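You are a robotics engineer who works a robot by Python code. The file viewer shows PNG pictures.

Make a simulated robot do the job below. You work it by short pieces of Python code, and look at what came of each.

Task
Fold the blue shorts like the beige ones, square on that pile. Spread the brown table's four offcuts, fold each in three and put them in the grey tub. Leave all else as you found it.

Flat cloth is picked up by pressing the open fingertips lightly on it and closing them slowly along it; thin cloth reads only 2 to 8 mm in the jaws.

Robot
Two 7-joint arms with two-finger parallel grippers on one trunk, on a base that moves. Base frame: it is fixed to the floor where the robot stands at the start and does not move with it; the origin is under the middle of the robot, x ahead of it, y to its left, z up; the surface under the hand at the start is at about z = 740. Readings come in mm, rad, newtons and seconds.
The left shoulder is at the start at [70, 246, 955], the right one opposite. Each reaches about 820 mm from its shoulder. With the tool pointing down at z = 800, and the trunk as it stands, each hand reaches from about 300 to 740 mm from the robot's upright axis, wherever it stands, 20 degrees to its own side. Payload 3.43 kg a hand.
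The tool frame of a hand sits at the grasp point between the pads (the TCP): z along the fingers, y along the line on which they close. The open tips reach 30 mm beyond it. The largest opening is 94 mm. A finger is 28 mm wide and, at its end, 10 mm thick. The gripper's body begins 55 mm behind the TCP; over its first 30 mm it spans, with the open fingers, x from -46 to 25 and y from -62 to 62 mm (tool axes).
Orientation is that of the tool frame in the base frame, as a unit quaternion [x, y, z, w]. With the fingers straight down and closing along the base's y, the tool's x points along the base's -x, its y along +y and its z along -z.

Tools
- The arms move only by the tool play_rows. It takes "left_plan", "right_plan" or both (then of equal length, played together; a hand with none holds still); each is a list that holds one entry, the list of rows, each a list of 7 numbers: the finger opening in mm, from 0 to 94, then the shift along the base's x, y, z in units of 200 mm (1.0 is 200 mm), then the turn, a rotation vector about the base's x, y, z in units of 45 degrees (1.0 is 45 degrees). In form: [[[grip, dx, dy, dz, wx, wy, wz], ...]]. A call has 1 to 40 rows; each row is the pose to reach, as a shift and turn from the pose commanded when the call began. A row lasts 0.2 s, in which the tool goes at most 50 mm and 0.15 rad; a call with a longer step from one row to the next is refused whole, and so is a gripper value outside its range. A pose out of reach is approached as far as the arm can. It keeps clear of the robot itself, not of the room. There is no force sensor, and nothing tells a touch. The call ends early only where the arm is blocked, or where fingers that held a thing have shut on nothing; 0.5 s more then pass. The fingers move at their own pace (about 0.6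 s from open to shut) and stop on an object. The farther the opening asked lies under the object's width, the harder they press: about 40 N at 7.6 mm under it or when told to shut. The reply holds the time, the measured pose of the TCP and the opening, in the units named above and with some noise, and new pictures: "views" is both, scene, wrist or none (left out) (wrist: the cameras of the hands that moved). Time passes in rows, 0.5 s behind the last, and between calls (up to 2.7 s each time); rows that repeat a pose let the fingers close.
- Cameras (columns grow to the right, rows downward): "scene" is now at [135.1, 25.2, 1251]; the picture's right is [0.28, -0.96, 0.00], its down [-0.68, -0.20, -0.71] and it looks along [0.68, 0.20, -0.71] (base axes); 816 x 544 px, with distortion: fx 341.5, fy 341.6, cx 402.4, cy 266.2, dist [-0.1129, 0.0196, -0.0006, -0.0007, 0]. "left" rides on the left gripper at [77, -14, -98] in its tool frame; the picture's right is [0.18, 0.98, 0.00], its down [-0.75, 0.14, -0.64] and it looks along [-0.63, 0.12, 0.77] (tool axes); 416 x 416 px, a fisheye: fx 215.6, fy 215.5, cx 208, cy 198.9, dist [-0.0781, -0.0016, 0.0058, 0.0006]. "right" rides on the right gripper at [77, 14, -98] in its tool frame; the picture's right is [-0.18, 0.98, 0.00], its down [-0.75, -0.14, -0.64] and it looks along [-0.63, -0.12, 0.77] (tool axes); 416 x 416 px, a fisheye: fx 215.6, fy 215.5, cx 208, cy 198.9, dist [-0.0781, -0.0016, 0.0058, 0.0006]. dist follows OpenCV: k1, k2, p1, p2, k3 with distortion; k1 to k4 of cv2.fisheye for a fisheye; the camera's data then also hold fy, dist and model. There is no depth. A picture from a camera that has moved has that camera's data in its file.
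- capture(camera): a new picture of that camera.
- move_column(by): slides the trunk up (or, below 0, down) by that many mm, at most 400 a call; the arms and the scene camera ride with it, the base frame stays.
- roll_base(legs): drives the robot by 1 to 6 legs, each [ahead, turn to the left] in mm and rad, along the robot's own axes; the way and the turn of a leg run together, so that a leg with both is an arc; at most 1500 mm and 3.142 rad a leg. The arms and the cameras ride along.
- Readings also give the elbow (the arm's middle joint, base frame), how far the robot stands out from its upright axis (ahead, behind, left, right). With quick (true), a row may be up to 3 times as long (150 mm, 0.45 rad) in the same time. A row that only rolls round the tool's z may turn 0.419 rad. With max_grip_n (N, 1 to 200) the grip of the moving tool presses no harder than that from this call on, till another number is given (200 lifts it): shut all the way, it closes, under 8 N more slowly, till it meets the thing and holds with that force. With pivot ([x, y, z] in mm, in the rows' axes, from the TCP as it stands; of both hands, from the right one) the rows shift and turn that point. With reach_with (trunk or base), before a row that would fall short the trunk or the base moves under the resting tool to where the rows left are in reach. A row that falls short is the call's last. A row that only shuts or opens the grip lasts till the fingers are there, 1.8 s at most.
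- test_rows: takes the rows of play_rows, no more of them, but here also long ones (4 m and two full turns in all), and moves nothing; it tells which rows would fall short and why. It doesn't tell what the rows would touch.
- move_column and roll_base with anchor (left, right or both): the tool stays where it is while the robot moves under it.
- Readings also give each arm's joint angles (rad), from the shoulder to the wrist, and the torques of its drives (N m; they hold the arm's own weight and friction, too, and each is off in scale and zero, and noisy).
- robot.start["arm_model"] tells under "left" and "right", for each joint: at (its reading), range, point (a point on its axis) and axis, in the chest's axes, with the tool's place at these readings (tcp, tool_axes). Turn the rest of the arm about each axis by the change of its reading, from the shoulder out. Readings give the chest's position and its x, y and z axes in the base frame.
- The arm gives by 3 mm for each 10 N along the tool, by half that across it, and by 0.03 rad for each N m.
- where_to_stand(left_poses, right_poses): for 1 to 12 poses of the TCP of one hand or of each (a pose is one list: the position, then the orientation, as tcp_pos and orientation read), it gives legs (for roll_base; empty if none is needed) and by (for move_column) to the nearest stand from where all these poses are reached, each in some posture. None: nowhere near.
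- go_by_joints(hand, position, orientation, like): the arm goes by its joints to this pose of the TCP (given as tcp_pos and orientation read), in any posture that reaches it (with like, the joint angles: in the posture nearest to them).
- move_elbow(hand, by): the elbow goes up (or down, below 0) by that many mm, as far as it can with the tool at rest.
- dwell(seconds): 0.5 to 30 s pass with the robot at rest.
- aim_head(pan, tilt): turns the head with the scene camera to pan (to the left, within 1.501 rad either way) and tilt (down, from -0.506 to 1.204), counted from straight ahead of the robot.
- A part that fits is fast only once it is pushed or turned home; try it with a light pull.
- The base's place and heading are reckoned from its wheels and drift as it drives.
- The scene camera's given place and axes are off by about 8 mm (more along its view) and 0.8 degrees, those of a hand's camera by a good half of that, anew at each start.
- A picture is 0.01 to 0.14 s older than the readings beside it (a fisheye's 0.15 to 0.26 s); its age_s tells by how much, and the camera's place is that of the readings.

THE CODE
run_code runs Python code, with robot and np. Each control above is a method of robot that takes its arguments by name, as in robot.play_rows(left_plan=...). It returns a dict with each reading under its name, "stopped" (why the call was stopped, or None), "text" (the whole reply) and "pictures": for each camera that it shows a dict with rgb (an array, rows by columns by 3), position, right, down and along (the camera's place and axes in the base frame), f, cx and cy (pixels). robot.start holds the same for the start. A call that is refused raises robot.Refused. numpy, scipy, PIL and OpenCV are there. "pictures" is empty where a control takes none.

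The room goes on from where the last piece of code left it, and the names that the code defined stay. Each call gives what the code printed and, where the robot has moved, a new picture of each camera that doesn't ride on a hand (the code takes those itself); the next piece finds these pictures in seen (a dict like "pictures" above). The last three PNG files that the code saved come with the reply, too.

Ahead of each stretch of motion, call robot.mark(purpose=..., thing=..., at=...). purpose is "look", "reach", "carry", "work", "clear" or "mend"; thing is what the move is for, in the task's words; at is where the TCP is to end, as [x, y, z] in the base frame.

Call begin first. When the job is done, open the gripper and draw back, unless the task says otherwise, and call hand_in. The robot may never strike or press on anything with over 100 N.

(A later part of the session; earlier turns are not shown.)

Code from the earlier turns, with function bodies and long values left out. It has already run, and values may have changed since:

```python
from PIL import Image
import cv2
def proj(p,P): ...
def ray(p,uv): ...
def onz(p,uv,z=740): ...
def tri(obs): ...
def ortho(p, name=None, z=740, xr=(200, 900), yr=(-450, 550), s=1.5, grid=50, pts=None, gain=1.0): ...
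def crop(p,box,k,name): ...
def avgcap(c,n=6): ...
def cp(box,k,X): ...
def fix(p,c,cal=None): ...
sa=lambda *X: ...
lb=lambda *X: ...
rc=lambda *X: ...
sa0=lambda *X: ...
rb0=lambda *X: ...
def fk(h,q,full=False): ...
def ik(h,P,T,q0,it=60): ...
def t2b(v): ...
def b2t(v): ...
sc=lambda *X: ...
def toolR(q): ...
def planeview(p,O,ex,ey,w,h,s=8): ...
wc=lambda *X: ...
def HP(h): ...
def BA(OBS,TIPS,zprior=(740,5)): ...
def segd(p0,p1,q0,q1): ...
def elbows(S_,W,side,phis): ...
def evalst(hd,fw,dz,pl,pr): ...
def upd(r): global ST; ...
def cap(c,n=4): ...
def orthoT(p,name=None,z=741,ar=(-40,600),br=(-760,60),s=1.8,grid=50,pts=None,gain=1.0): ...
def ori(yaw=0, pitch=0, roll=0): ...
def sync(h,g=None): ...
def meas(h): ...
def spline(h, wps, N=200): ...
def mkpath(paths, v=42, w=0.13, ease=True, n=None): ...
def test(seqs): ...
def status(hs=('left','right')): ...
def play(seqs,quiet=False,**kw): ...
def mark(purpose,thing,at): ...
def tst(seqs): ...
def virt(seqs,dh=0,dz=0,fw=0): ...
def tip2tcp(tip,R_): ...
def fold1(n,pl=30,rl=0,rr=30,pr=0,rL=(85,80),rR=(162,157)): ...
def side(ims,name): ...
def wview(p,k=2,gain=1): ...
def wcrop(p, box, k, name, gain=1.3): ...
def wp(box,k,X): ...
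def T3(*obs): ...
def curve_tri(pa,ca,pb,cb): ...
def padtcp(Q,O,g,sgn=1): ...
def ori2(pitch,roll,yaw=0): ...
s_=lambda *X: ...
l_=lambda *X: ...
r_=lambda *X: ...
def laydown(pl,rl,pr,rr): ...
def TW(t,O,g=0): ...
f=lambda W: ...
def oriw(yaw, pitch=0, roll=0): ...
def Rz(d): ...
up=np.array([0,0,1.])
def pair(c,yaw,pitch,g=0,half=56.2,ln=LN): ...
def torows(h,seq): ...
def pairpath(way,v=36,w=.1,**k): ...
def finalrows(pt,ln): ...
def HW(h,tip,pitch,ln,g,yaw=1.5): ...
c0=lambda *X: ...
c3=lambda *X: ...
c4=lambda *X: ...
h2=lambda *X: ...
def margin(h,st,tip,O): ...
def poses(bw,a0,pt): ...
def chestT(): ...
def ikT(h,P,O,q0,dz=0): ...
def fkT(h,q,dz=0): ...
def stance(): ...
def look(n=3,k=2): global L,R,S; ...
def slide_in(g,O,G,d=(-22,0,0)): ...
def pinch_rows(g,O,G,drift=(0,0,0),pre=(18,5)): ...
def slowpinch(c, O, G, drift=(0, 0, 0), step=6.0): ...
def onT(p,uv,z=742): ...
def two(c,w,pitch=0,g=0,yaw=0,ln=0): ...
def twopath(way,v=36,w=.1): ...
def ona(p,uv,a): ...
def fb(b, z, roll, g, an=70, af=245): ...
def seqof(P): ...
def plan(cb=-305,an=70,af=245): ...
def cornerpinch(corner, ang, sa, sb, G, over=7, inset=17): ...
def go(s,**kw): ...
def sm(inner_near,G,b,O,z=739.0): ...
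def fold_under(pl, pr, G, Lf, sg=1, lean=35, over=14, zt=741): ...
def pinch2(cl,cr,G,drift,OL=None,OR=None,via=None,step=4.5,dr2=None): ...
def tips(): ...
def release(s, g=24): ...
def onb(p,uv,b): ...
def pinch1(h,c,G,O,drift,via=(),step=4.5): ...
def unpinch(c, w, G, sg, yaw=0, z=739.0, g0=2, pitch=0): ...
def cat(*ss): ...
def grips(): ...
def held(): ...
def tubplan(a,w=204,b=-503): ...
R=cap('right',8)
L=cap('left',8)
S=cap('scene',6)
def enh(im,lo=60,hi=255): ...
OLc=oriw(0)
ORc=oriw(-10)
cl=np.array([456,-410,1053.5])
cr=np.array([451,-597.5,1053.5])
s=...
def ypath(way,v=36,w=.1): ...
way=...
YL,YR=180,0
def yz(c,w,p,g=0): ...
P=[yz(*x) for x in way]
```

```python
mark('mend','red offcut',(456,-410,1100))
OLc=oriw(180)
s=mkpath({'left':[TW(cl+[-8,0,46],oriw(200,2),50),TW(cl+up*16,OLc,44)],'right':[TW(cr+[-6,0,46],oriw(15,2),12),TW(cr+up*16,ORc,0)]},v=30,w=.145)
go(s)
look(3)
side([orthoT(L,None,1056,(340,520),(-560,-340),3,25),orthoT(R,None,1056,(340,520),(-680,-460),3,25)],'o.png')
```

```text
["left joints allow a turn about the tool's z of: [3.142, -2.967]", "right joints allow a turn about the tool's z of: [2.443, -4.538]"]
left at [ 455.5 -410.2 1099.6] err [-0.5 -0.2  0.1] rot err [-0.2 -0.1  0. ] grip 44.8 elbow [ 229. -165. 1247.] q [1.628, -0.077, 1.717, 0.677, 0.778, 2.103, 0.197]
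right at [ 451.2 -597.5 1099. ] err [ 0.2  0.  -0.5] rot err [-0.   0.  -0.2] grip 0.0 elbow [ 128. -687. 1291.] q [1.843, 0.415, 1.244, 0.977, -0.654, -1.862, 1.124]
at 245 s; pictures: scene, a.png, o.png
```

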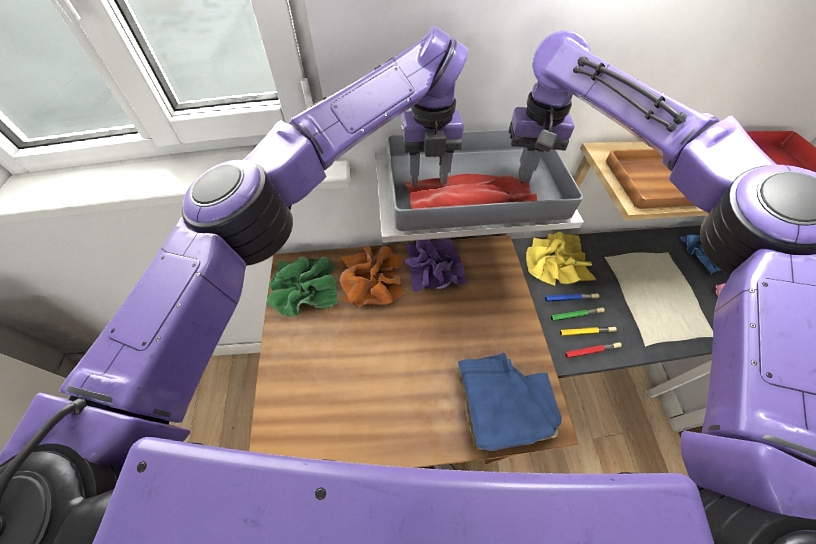

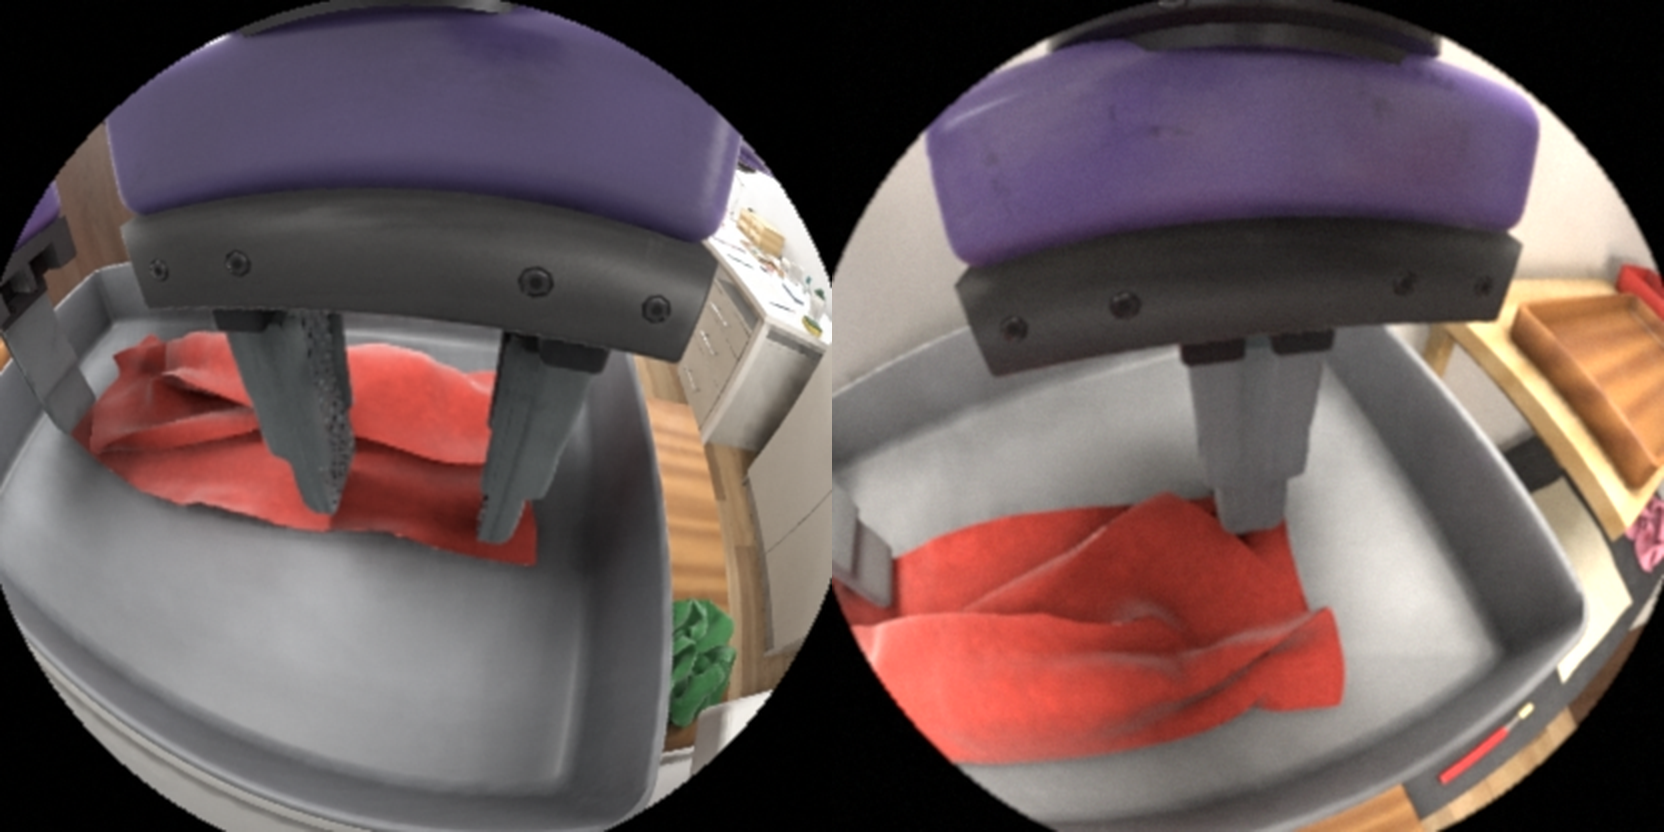

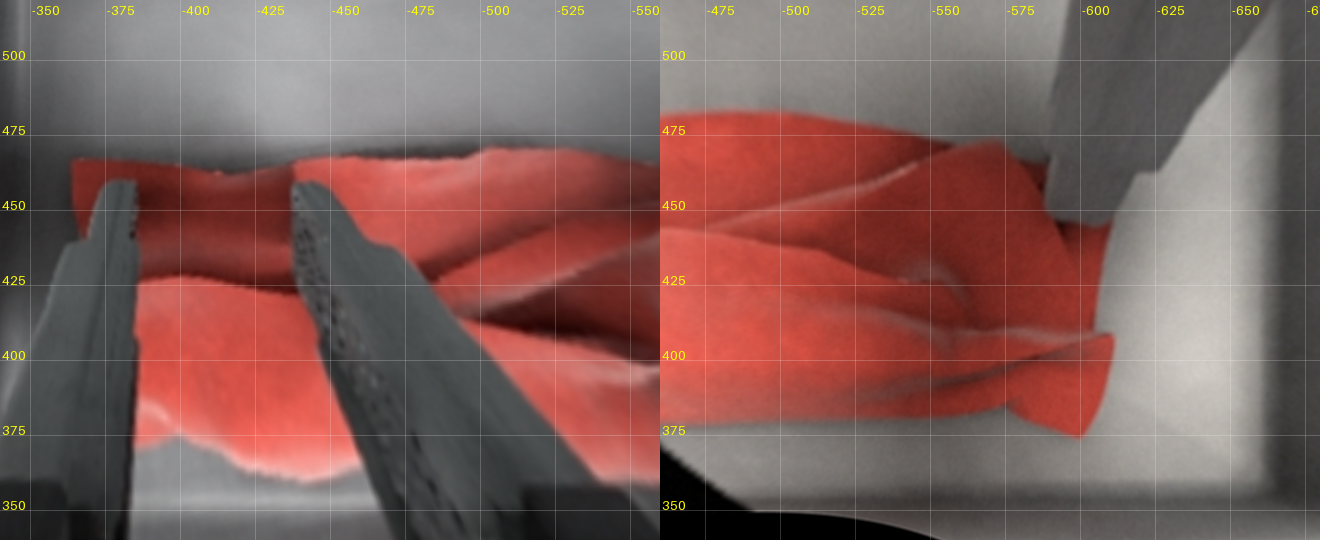

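```python
mark('mend','red offcut',(453,-406,1085))
cl=np.array([453,-406,1053.5]);v=Rz(-10)@[0,1,0]
sl=[TW(cl+[1.5,-2,11],OLc,44),TW(cl+[1,-1,9],OLc,44),TW(cl+[0,0,8],OLc,44),TW(cl+[0,0,7],OLc,44),TW(cl+[0,0,5],OLc,44),TW(cl+[0,0,3],OLc,44),TW(cl+[0,0,1],OLc,44),TW(cl,OLc,44)]
sr=[TW(cr+up*5,ORc,0),TW(cr+up*1.2,ORc,0)]+[TW(cr+up*1.2+v*g/2,ORc,g) for g in (13,21,29,37,44)]+[TW(cr+v*22,ORc,44)]
go({'left':sl,'right':sr})
look(3)
```

```text
["left joints allow a turn about the tool's z of: [3.316, -2.967]", "right joints allow a turn about the tool's z of: [2.443, -4.363]"]
left at [ 452.3 -406.2 1085.9] err [-0.7 -0.2  2.4] rot err [-0.  -0.2  0.1] grip 43.7 elbow [ 233. -155. 1238.] q [1.599, -0.042, 1.717, 0.742, 0.773, 2.082, 0.237]
right at [ 454.  -576.2 1086.5] err [-0.8 -0.4  3. ] rot err [ 0.3 -0.3 -0.2] grip 43.7 elbow [ 134. -677. 1287.] q [1.827, 0.375, 1.227, 0.97, -0.658, -1.815, 1.127]
at 247 s; pictures: scene, a.png
```

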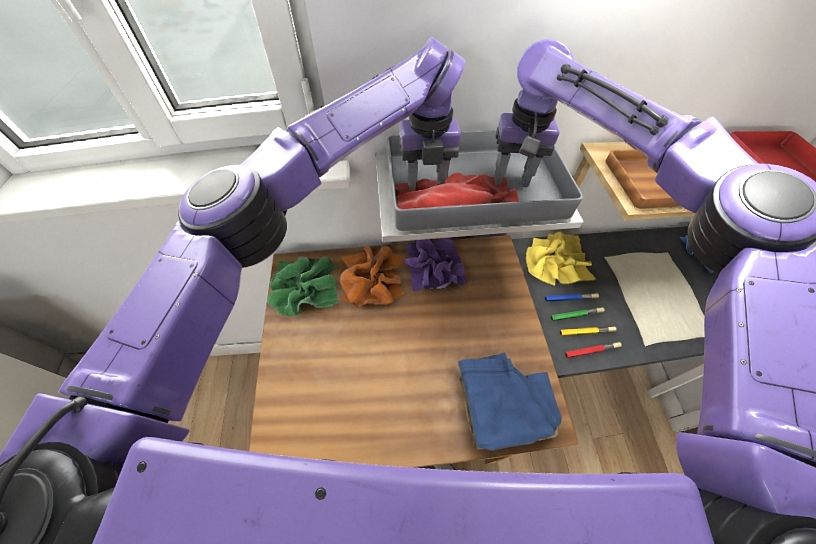

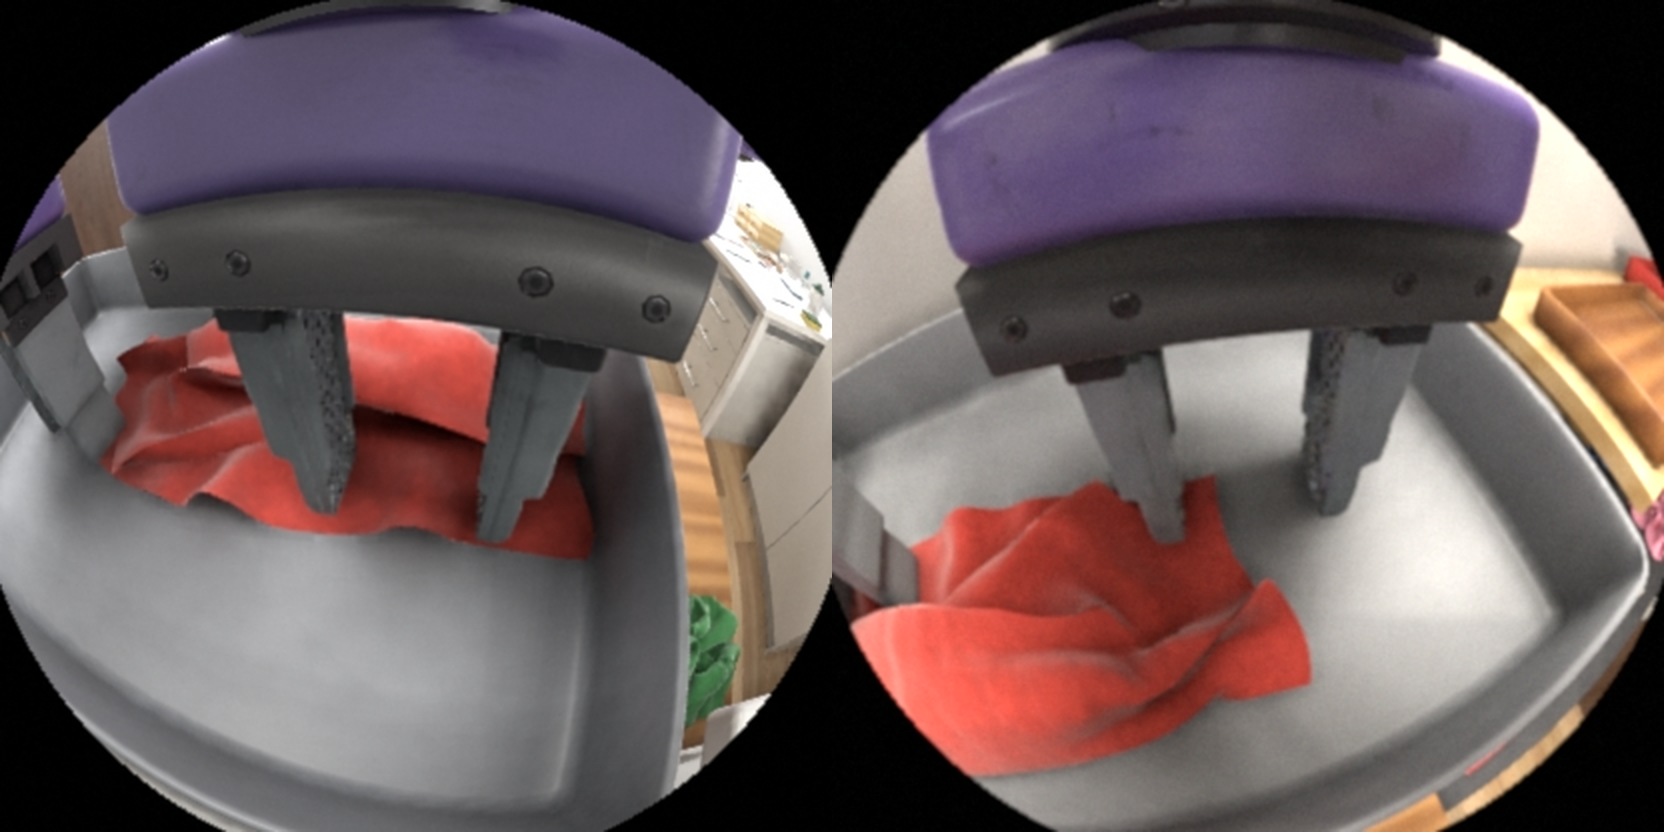

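```python
mark('mend','red offcut',(459,-632,1090))
c0=cr+v*22
sr=[TW(c0+[0,-4,.6],ORc,44),TW(c0+[-1,-14,.6],ORc,44),TW(c0+[-2,-26,.6],ORc,44),TW(c0+[-3,-34,.6],ORc,44),TW(c0+[-3,-35,8],ORc,44),TW(c0+[1,-44,13],ORc,40)]
sl=[TW(cl+[0,0,9],OLc,44),TW(cl+[0,1,13],OLc,41),TW(cl+[0,2,13],OLc,38)]+[TW(cl+[0,3,13+.05*i],OLc,38) for i in range(3)]
go({'left':sl,'right':sr})
look(3)
side([orthoT(L,None,1056,(340,520),(-560,-340),3,25),orthoT(R,None,1056,(340,520),(-680,-460),3,25)],'o.png')
```

```text
["left joints allow a turn about the tool's z of: [3.316, -2.967]", "right joints allow a turn about the tool's z of: [2.443, -4.363]"]
left at [ 453.2 -403.6 1096.9] err [ 0.2 -0.6  0.3] rot err [-0.1 -0.2  0.1] grip 38.1 elbow [ 234. -152. 1244.] q [1.623, -0.031, 1.714, 0.752, 0.78, 2.105, 0.227]
right at [ 456.1 -619.9 1096.6] err [ 0.2 -0.   0.1] rot err [ 0.1 -0.  -0.1] grip 40.0 elbow [ 127. -689. 1287.] q [1.833, 0.422, 1.236, 0.92, -0.649, -1.868, 1.059]
at 249 s; pictures: scene, a.png, o.png
```

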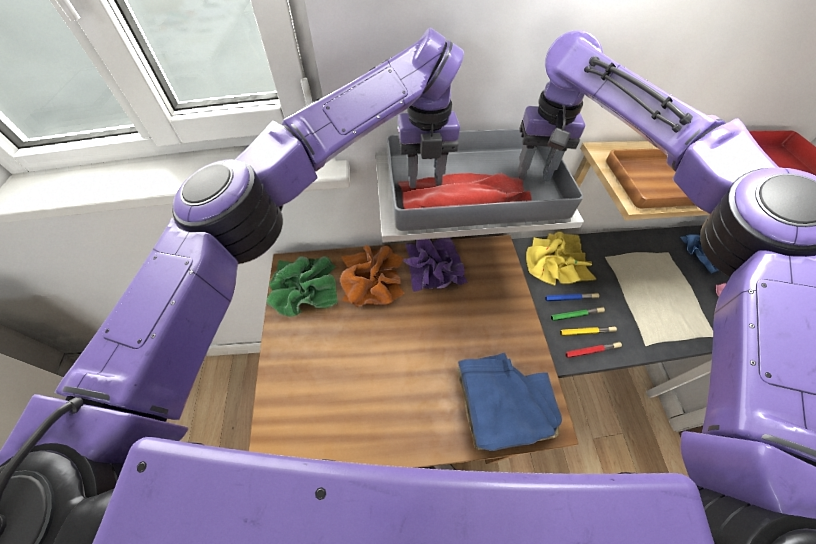

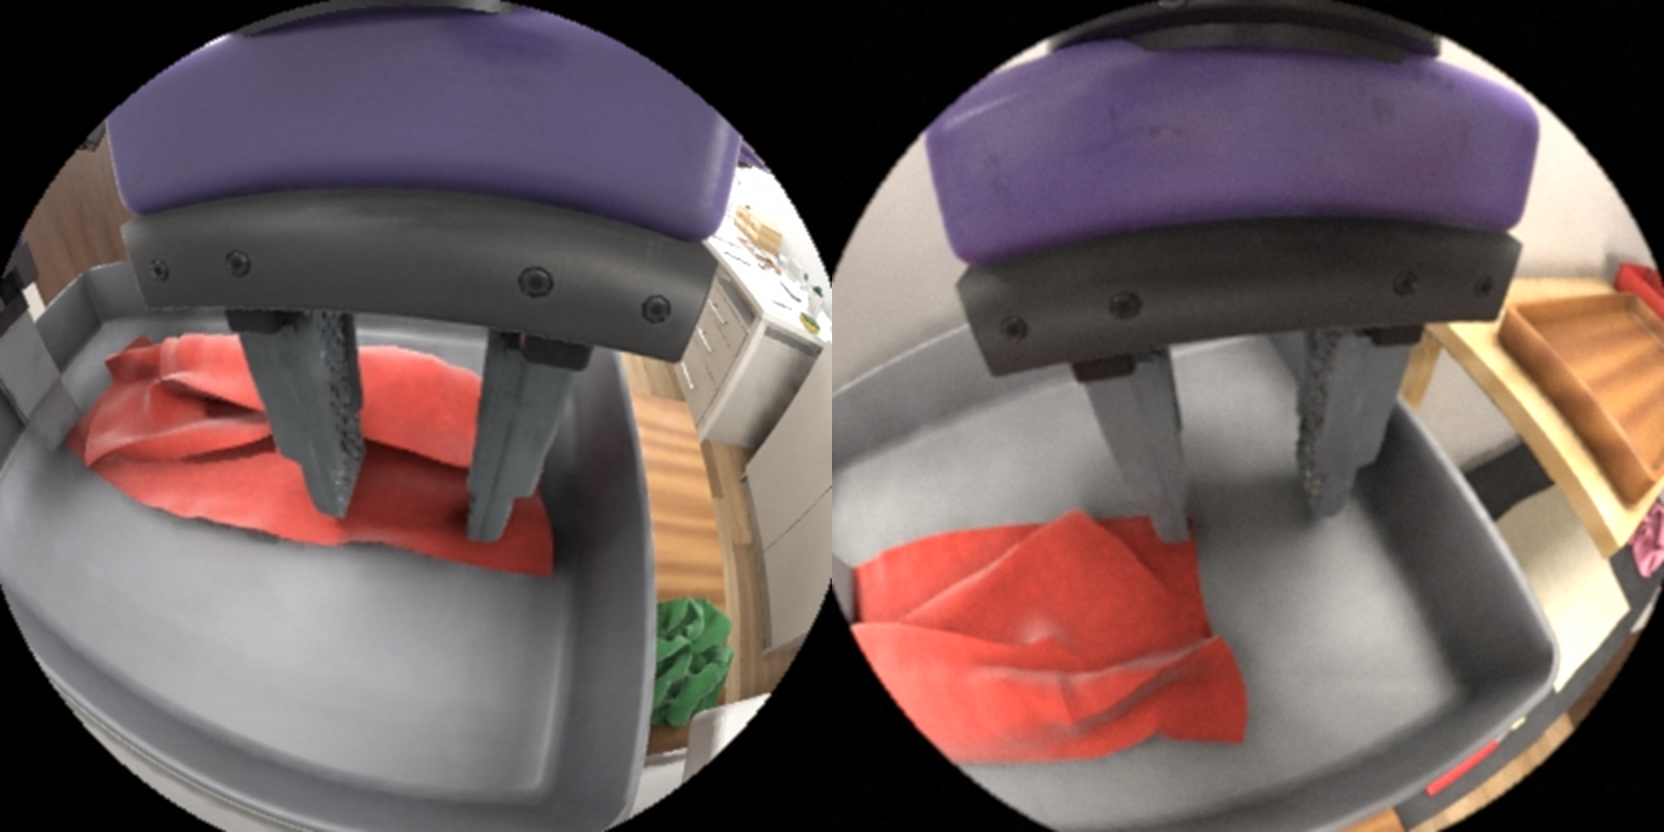

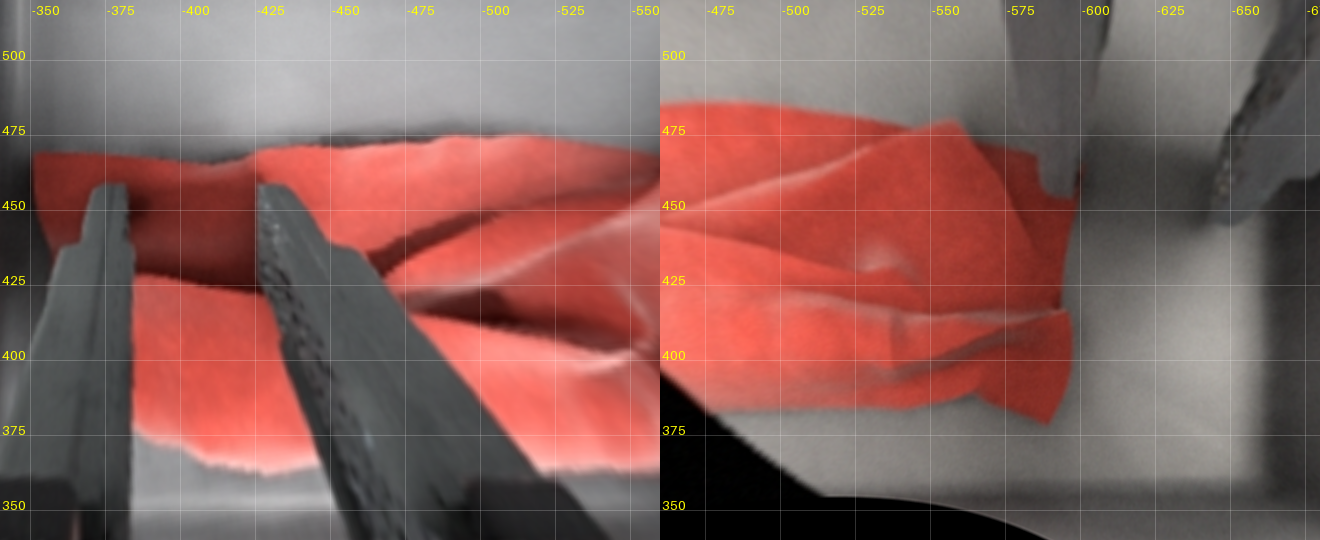

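```python
mark('mend','red offcut',(458,-565,1085))
cl=np.array([453,-396,1053.8]);cr=np.array([458,-565,1054.0])
sl=[TW(cl+[0,0,8],OLc,38),TW(cl+[0,0,2],OLc,38)]+[TW(cl+[0,0,.05*(i%2)],OLc,38) for i in range(5)]
sr=[TW(cr-v*52+up*6,ORc,38),TW(cr-v*44+up*4.5,ORc,38),TW(cr-v*30+up*4.5,ORc,38),TW(cr-v*15+up*4.5,ORc,38),TW(cr-v*3+up*4.5,ORc,38),TW(cr+up*3,ORc,38),TW(cr,ORc,38)]
go({'left':sl,'right':sr})
look(3)
```

```text
["left joints allow a turn about the tool's z of: [3.316, -3.316]", "right joints allow a turn about the tool's z of: [2.443, -4.363]"]
left at [ 451.9 -396.3 1085.9] err [-1.1 -0.3  2.1] rot err [-0.  -0.2  0.1] grip 38.1 elbow [ 237. -142. 1237.] q [1.595, 0.007, 1.716, 0.81, 0.777, 2.087, 0.253]
right at [ 457.5 -565.1 1086.6] err [-0.5 -0.1  2.6] rot err [ 0.3 -0.2 -0.1] grip 36.6 elbow [ 138. -668. 1285.] q [1.817, 0.342, 1.243, 0.942, -0.661, -1.829, 1.143]
at 251 s; pictures: scene, a.png
```

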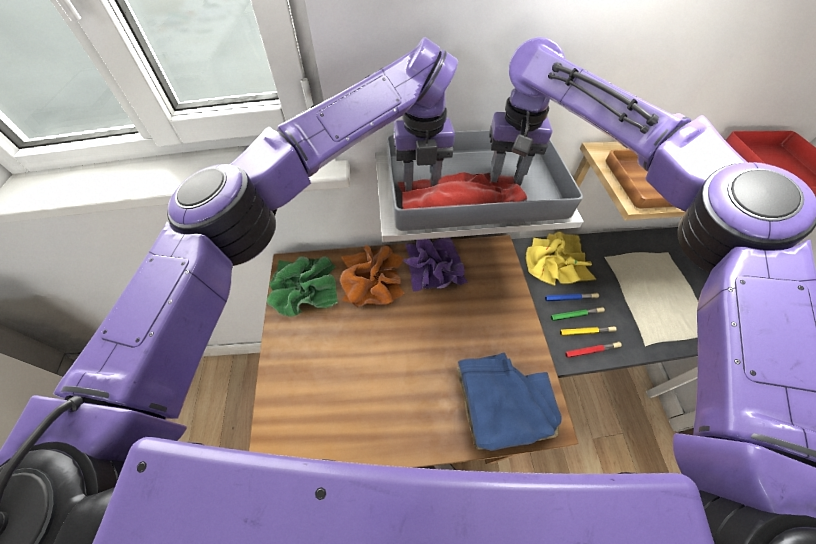

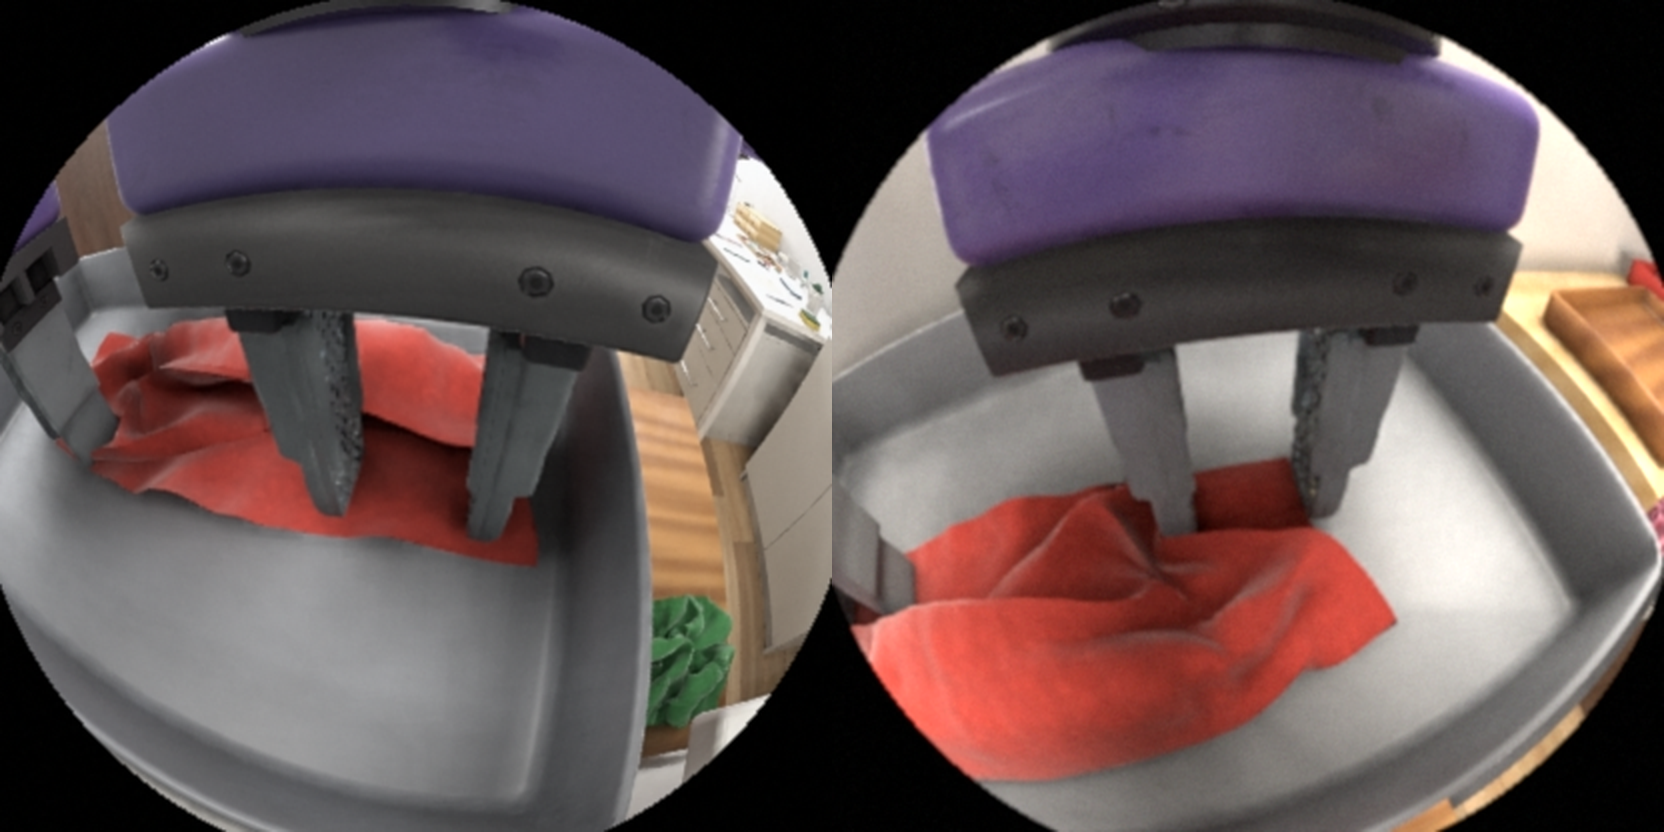

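```python
mark('mend','red offcut',(460,-544,1085))
cr2=cr+v*21+[-2,0,0]
go({'right':[TW(cr+up*7,ORc,38),TW(cr+v*9+up*7,ORc,38),TW(cr2+up*6,ORc,38),TW(cr2+up*2,ORc,38),TW(cr2,ORc,38)]})
look(3)
```

```text
["right joints allow a turn about the tool's z of: [2.443, -4.538]"]
right at [ 459.5 -544.2 1086.7] err [-0.1  0.1  2.7] rot err [ 0.1 -0.1 -0.1] grip 36.6 elbow [ 143. -655. 1287.] q [1.824, 0.291, 1.227, 0.923, -0.642, -1.82, 1.164]
at 252 s; pictures: scene, a.png
```

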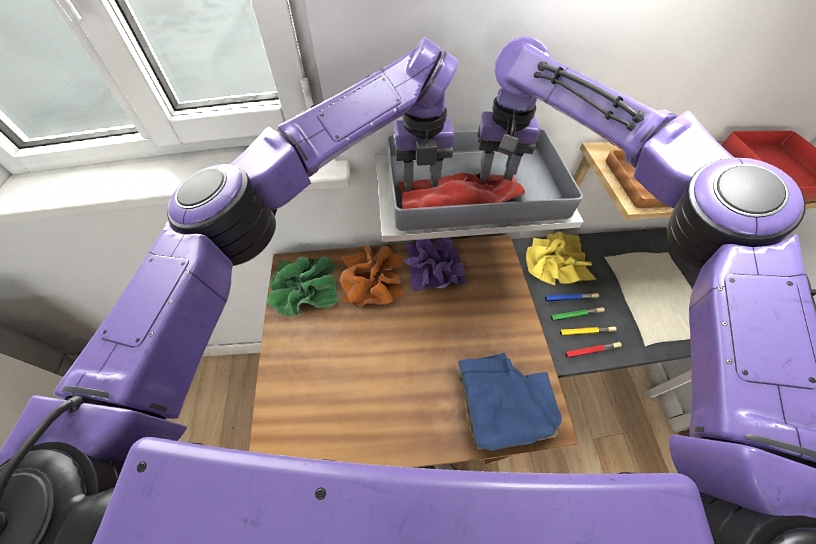

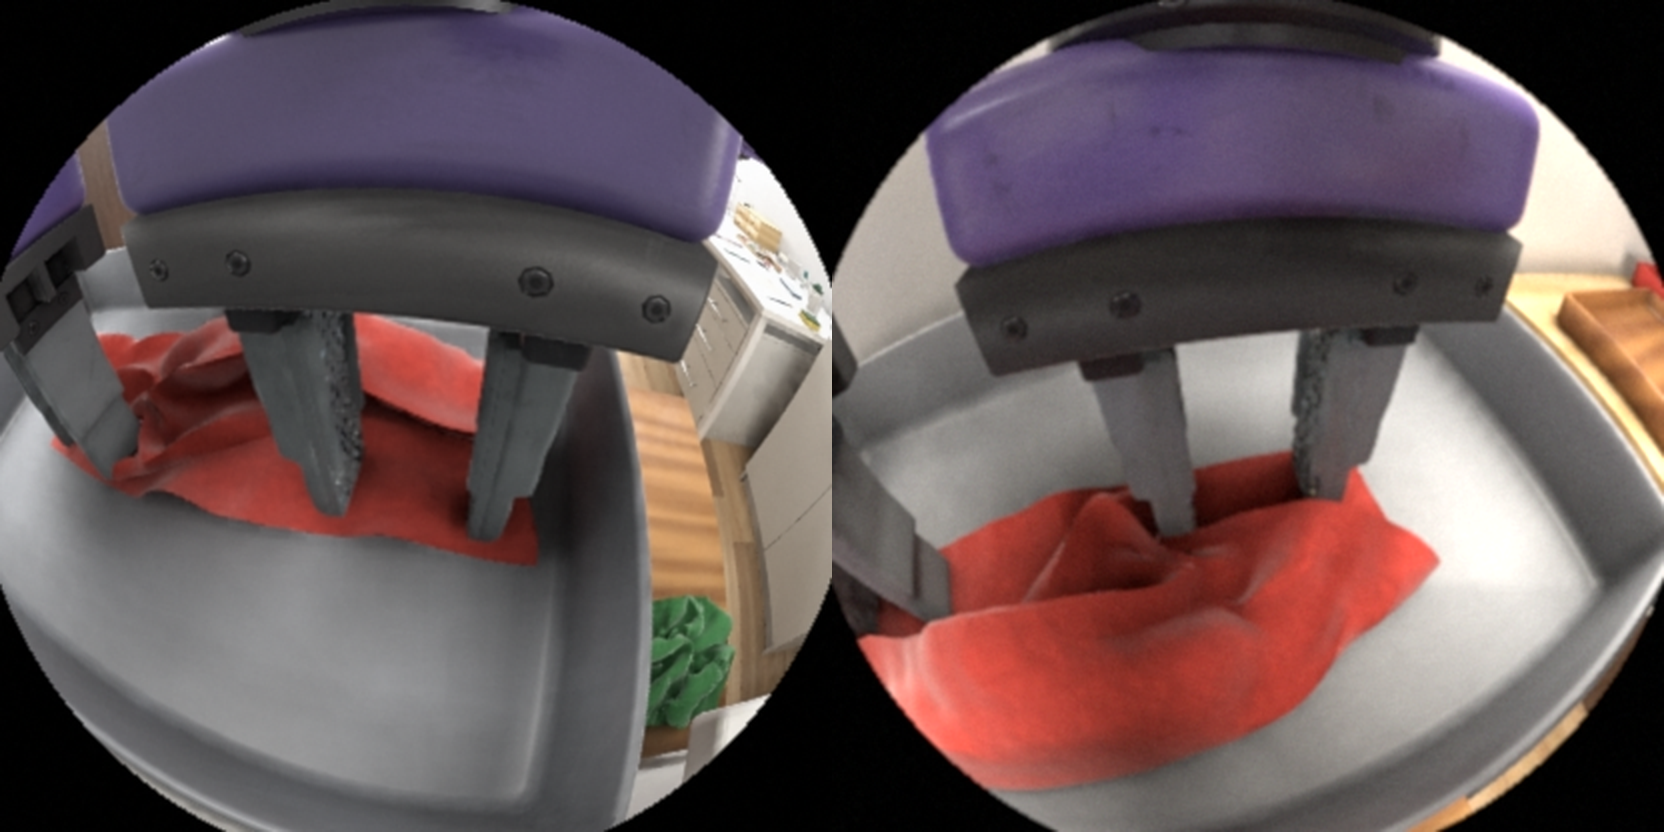

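```python
mark('mend','red offcut',(453,-414,1085))
s={'left':slowpinch(cl,OLc,38,[0,-18,0],4.3),'right':slowpinch(cr2,ORc,38,v*5,4.3)}
go(s); print(grips())
look(3)
```

```text
["left joints allow a turn about the tool's z of: [3.316, -2.967]", "right joints allow a turn about the tool's z of: [2.269, -4.538]"]
left at [ 451.9 -413.9 1085.9] err [-1.1  0.1  2. ] rot err [0.1 0.1 0.2] grip 2.2 elbow [ 229. -167. 1240.] q [1.607, -0.086, 1.709, 0.677, 0.784, 2.082, 0.22]
right at [ 459.9 -539.9 1086.7] err [-0.7 -0.5  2.6] rot err [ 0.3 -0.3 -0.3] grip 1.9 elbow [ 143. -653. 1288.] q [1.826, 0.284, 1.222, 0.923, -0.639, -1.813, 1.171]
[2.2, 1.9]
at 254 s; pictures: scene, a.png
```

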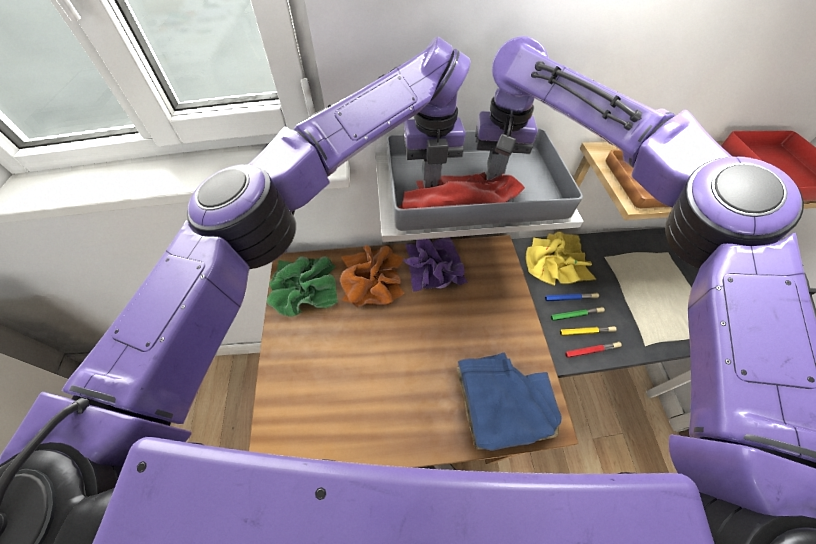

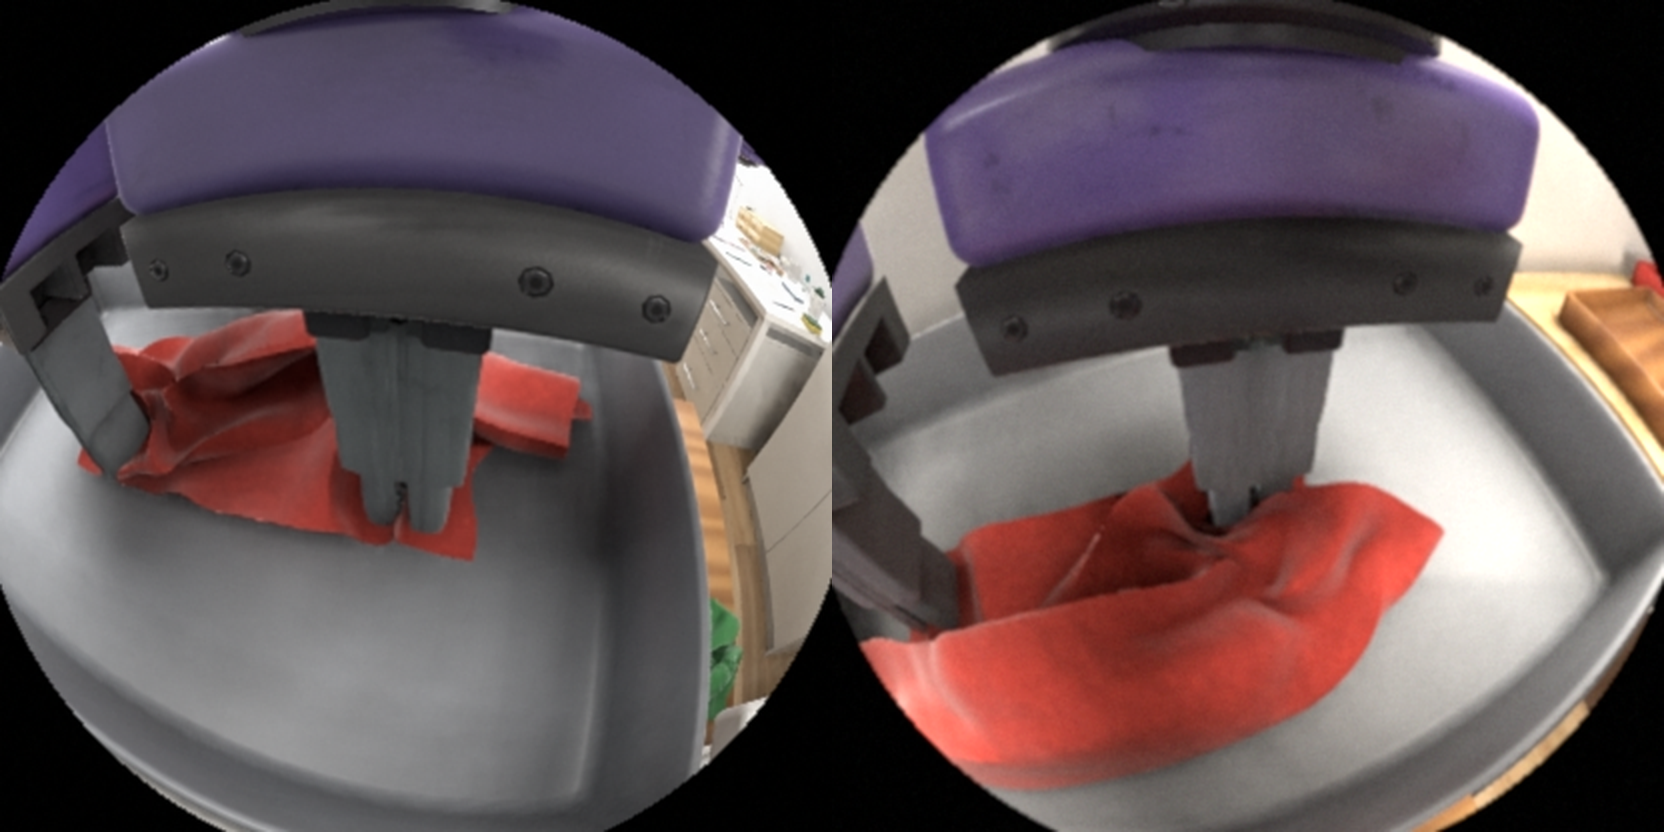

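```python
def yz(c,w,p,g=0,ln=5): 
    c=np.array(c,float);return TW(c+[0,w/2,0],oriw(YL,p,-ln),g),TW(c-[0,w/2,0],oriw(YR,p,ln),g)
mark('mend','red offcut',(400,-420,1270))
s=ypath([((457,-478,1100),126,2,0,2),((455,-480,1170),128,12),((440,-482,1240),128,26),((405,-480,1275),128,36)],v=34)
go(s); print(grips())
look(2);crop(S,(330,20,620,260),4,'s.png')
```

```text
["left joints allow a turn about the tool's z of: [3.84, -3.142]", "right joints allow a turn about the tool's z of: [2.618, -4.363]"]
left at [ 388.1 -413.7 1299.5] err [ 0.7 -0.4  0.3] rot err [-0.4  0.   0.1] grip 2.2 elbow [ 225.  -87. 1332.] q [1.927, 0.182, 1.815, 1.421, 0.532, 2.128, 0.585]
right at [ 388.2 -546.8 1298.9] err [ 0.7 -0.2 -0.3] rot err [-0.   0.1 -0. ] grip 1.9 elbow [  28. -766. 1355.] q [2.211, 0.789, 1.424, 1.686, -0.991, -1.557, 1.197]
[2.2, 1.9]
at 257 s; pictures: scene, a.png, s.png
```

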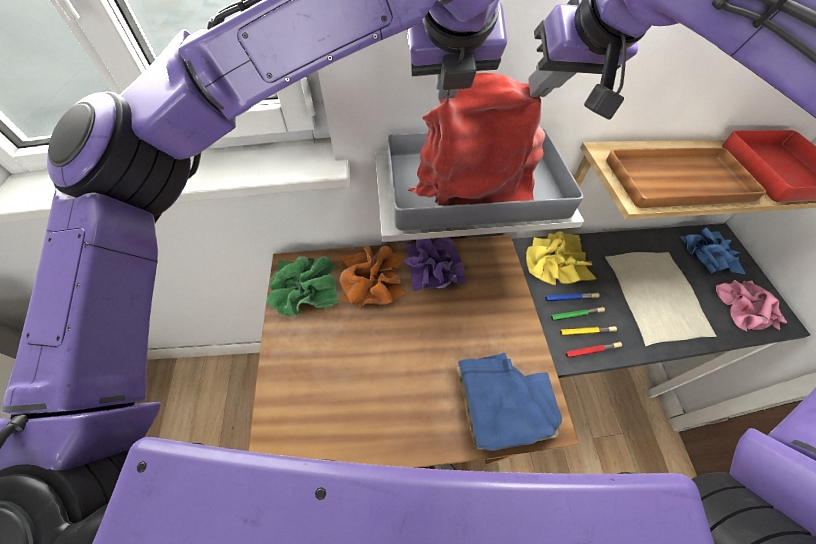

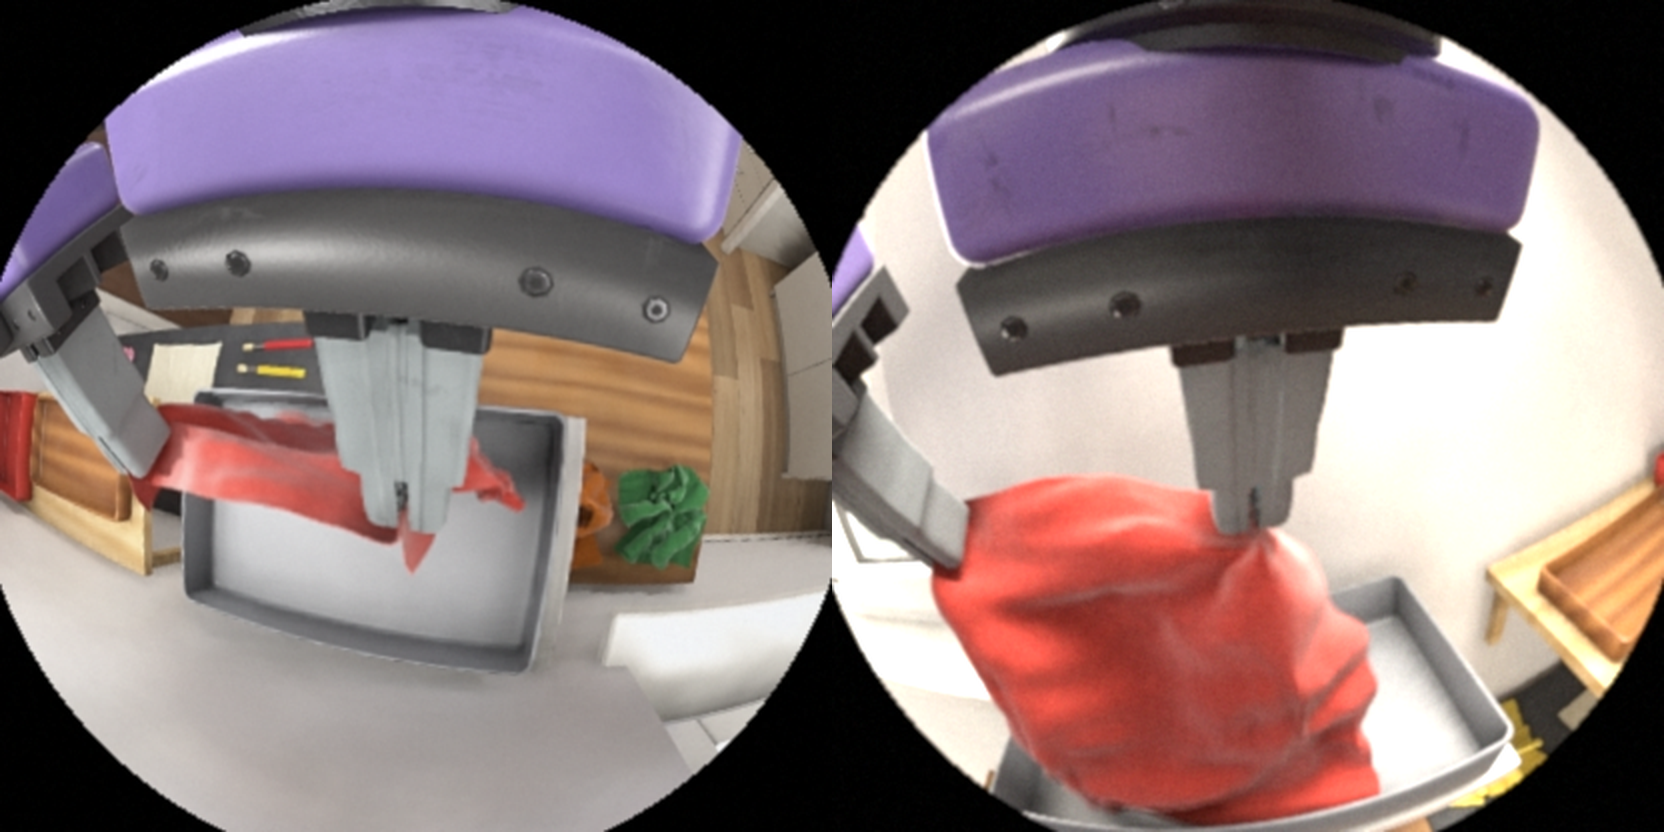

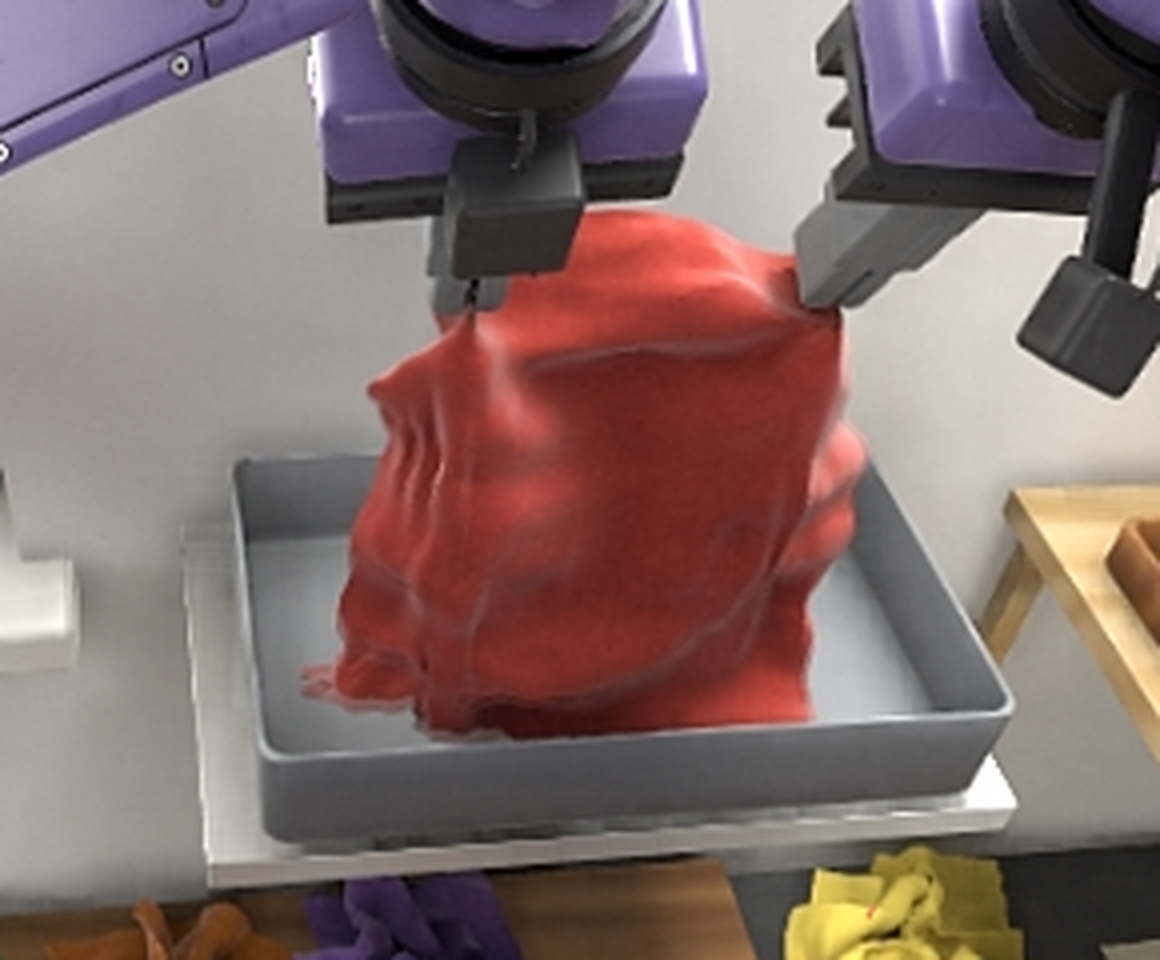

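```python
mark('mend','red offcut',(270,-240,1010))
s=ypath([((335,-468,1258),128,33),((280,-425,1175),128,25),((266,-345,1065),128,17),((275,-305,985),128,14)],v=36)
go(s); print(grips())
look(2);crop(S,(250,100,560,400),4,'s.png')
```

```text
["left joints allow a turn about the tool's z of: [4.363, -3.142]", "right joints allow a turn about the tool's z of: [2.269, -4.887]"]
left at [ 268.1 -238.2 1013.8] err [ 0.3  0.2 -0.2] rot err [-0.1  0.2  0.1] grip 2.2 elbow [ 177.  110. 1163.] q [1.215, 0.909, 1.822, 2.309, 0.525, 1.932, 0.869]
right at [ 267.5 -371.9 1014. ] err [-0.3 -0.3  0. ] rot err [-0.1 -0.1  0. ] grip 1.9 elbow [ 122. -690. 1304.] q [1.901, 0.429, 1.189, 2.023, -1.281, -1.299, 1.796]
[2.2, 1.9]
at 261 s; pictures: scene, a.png, s.png
```

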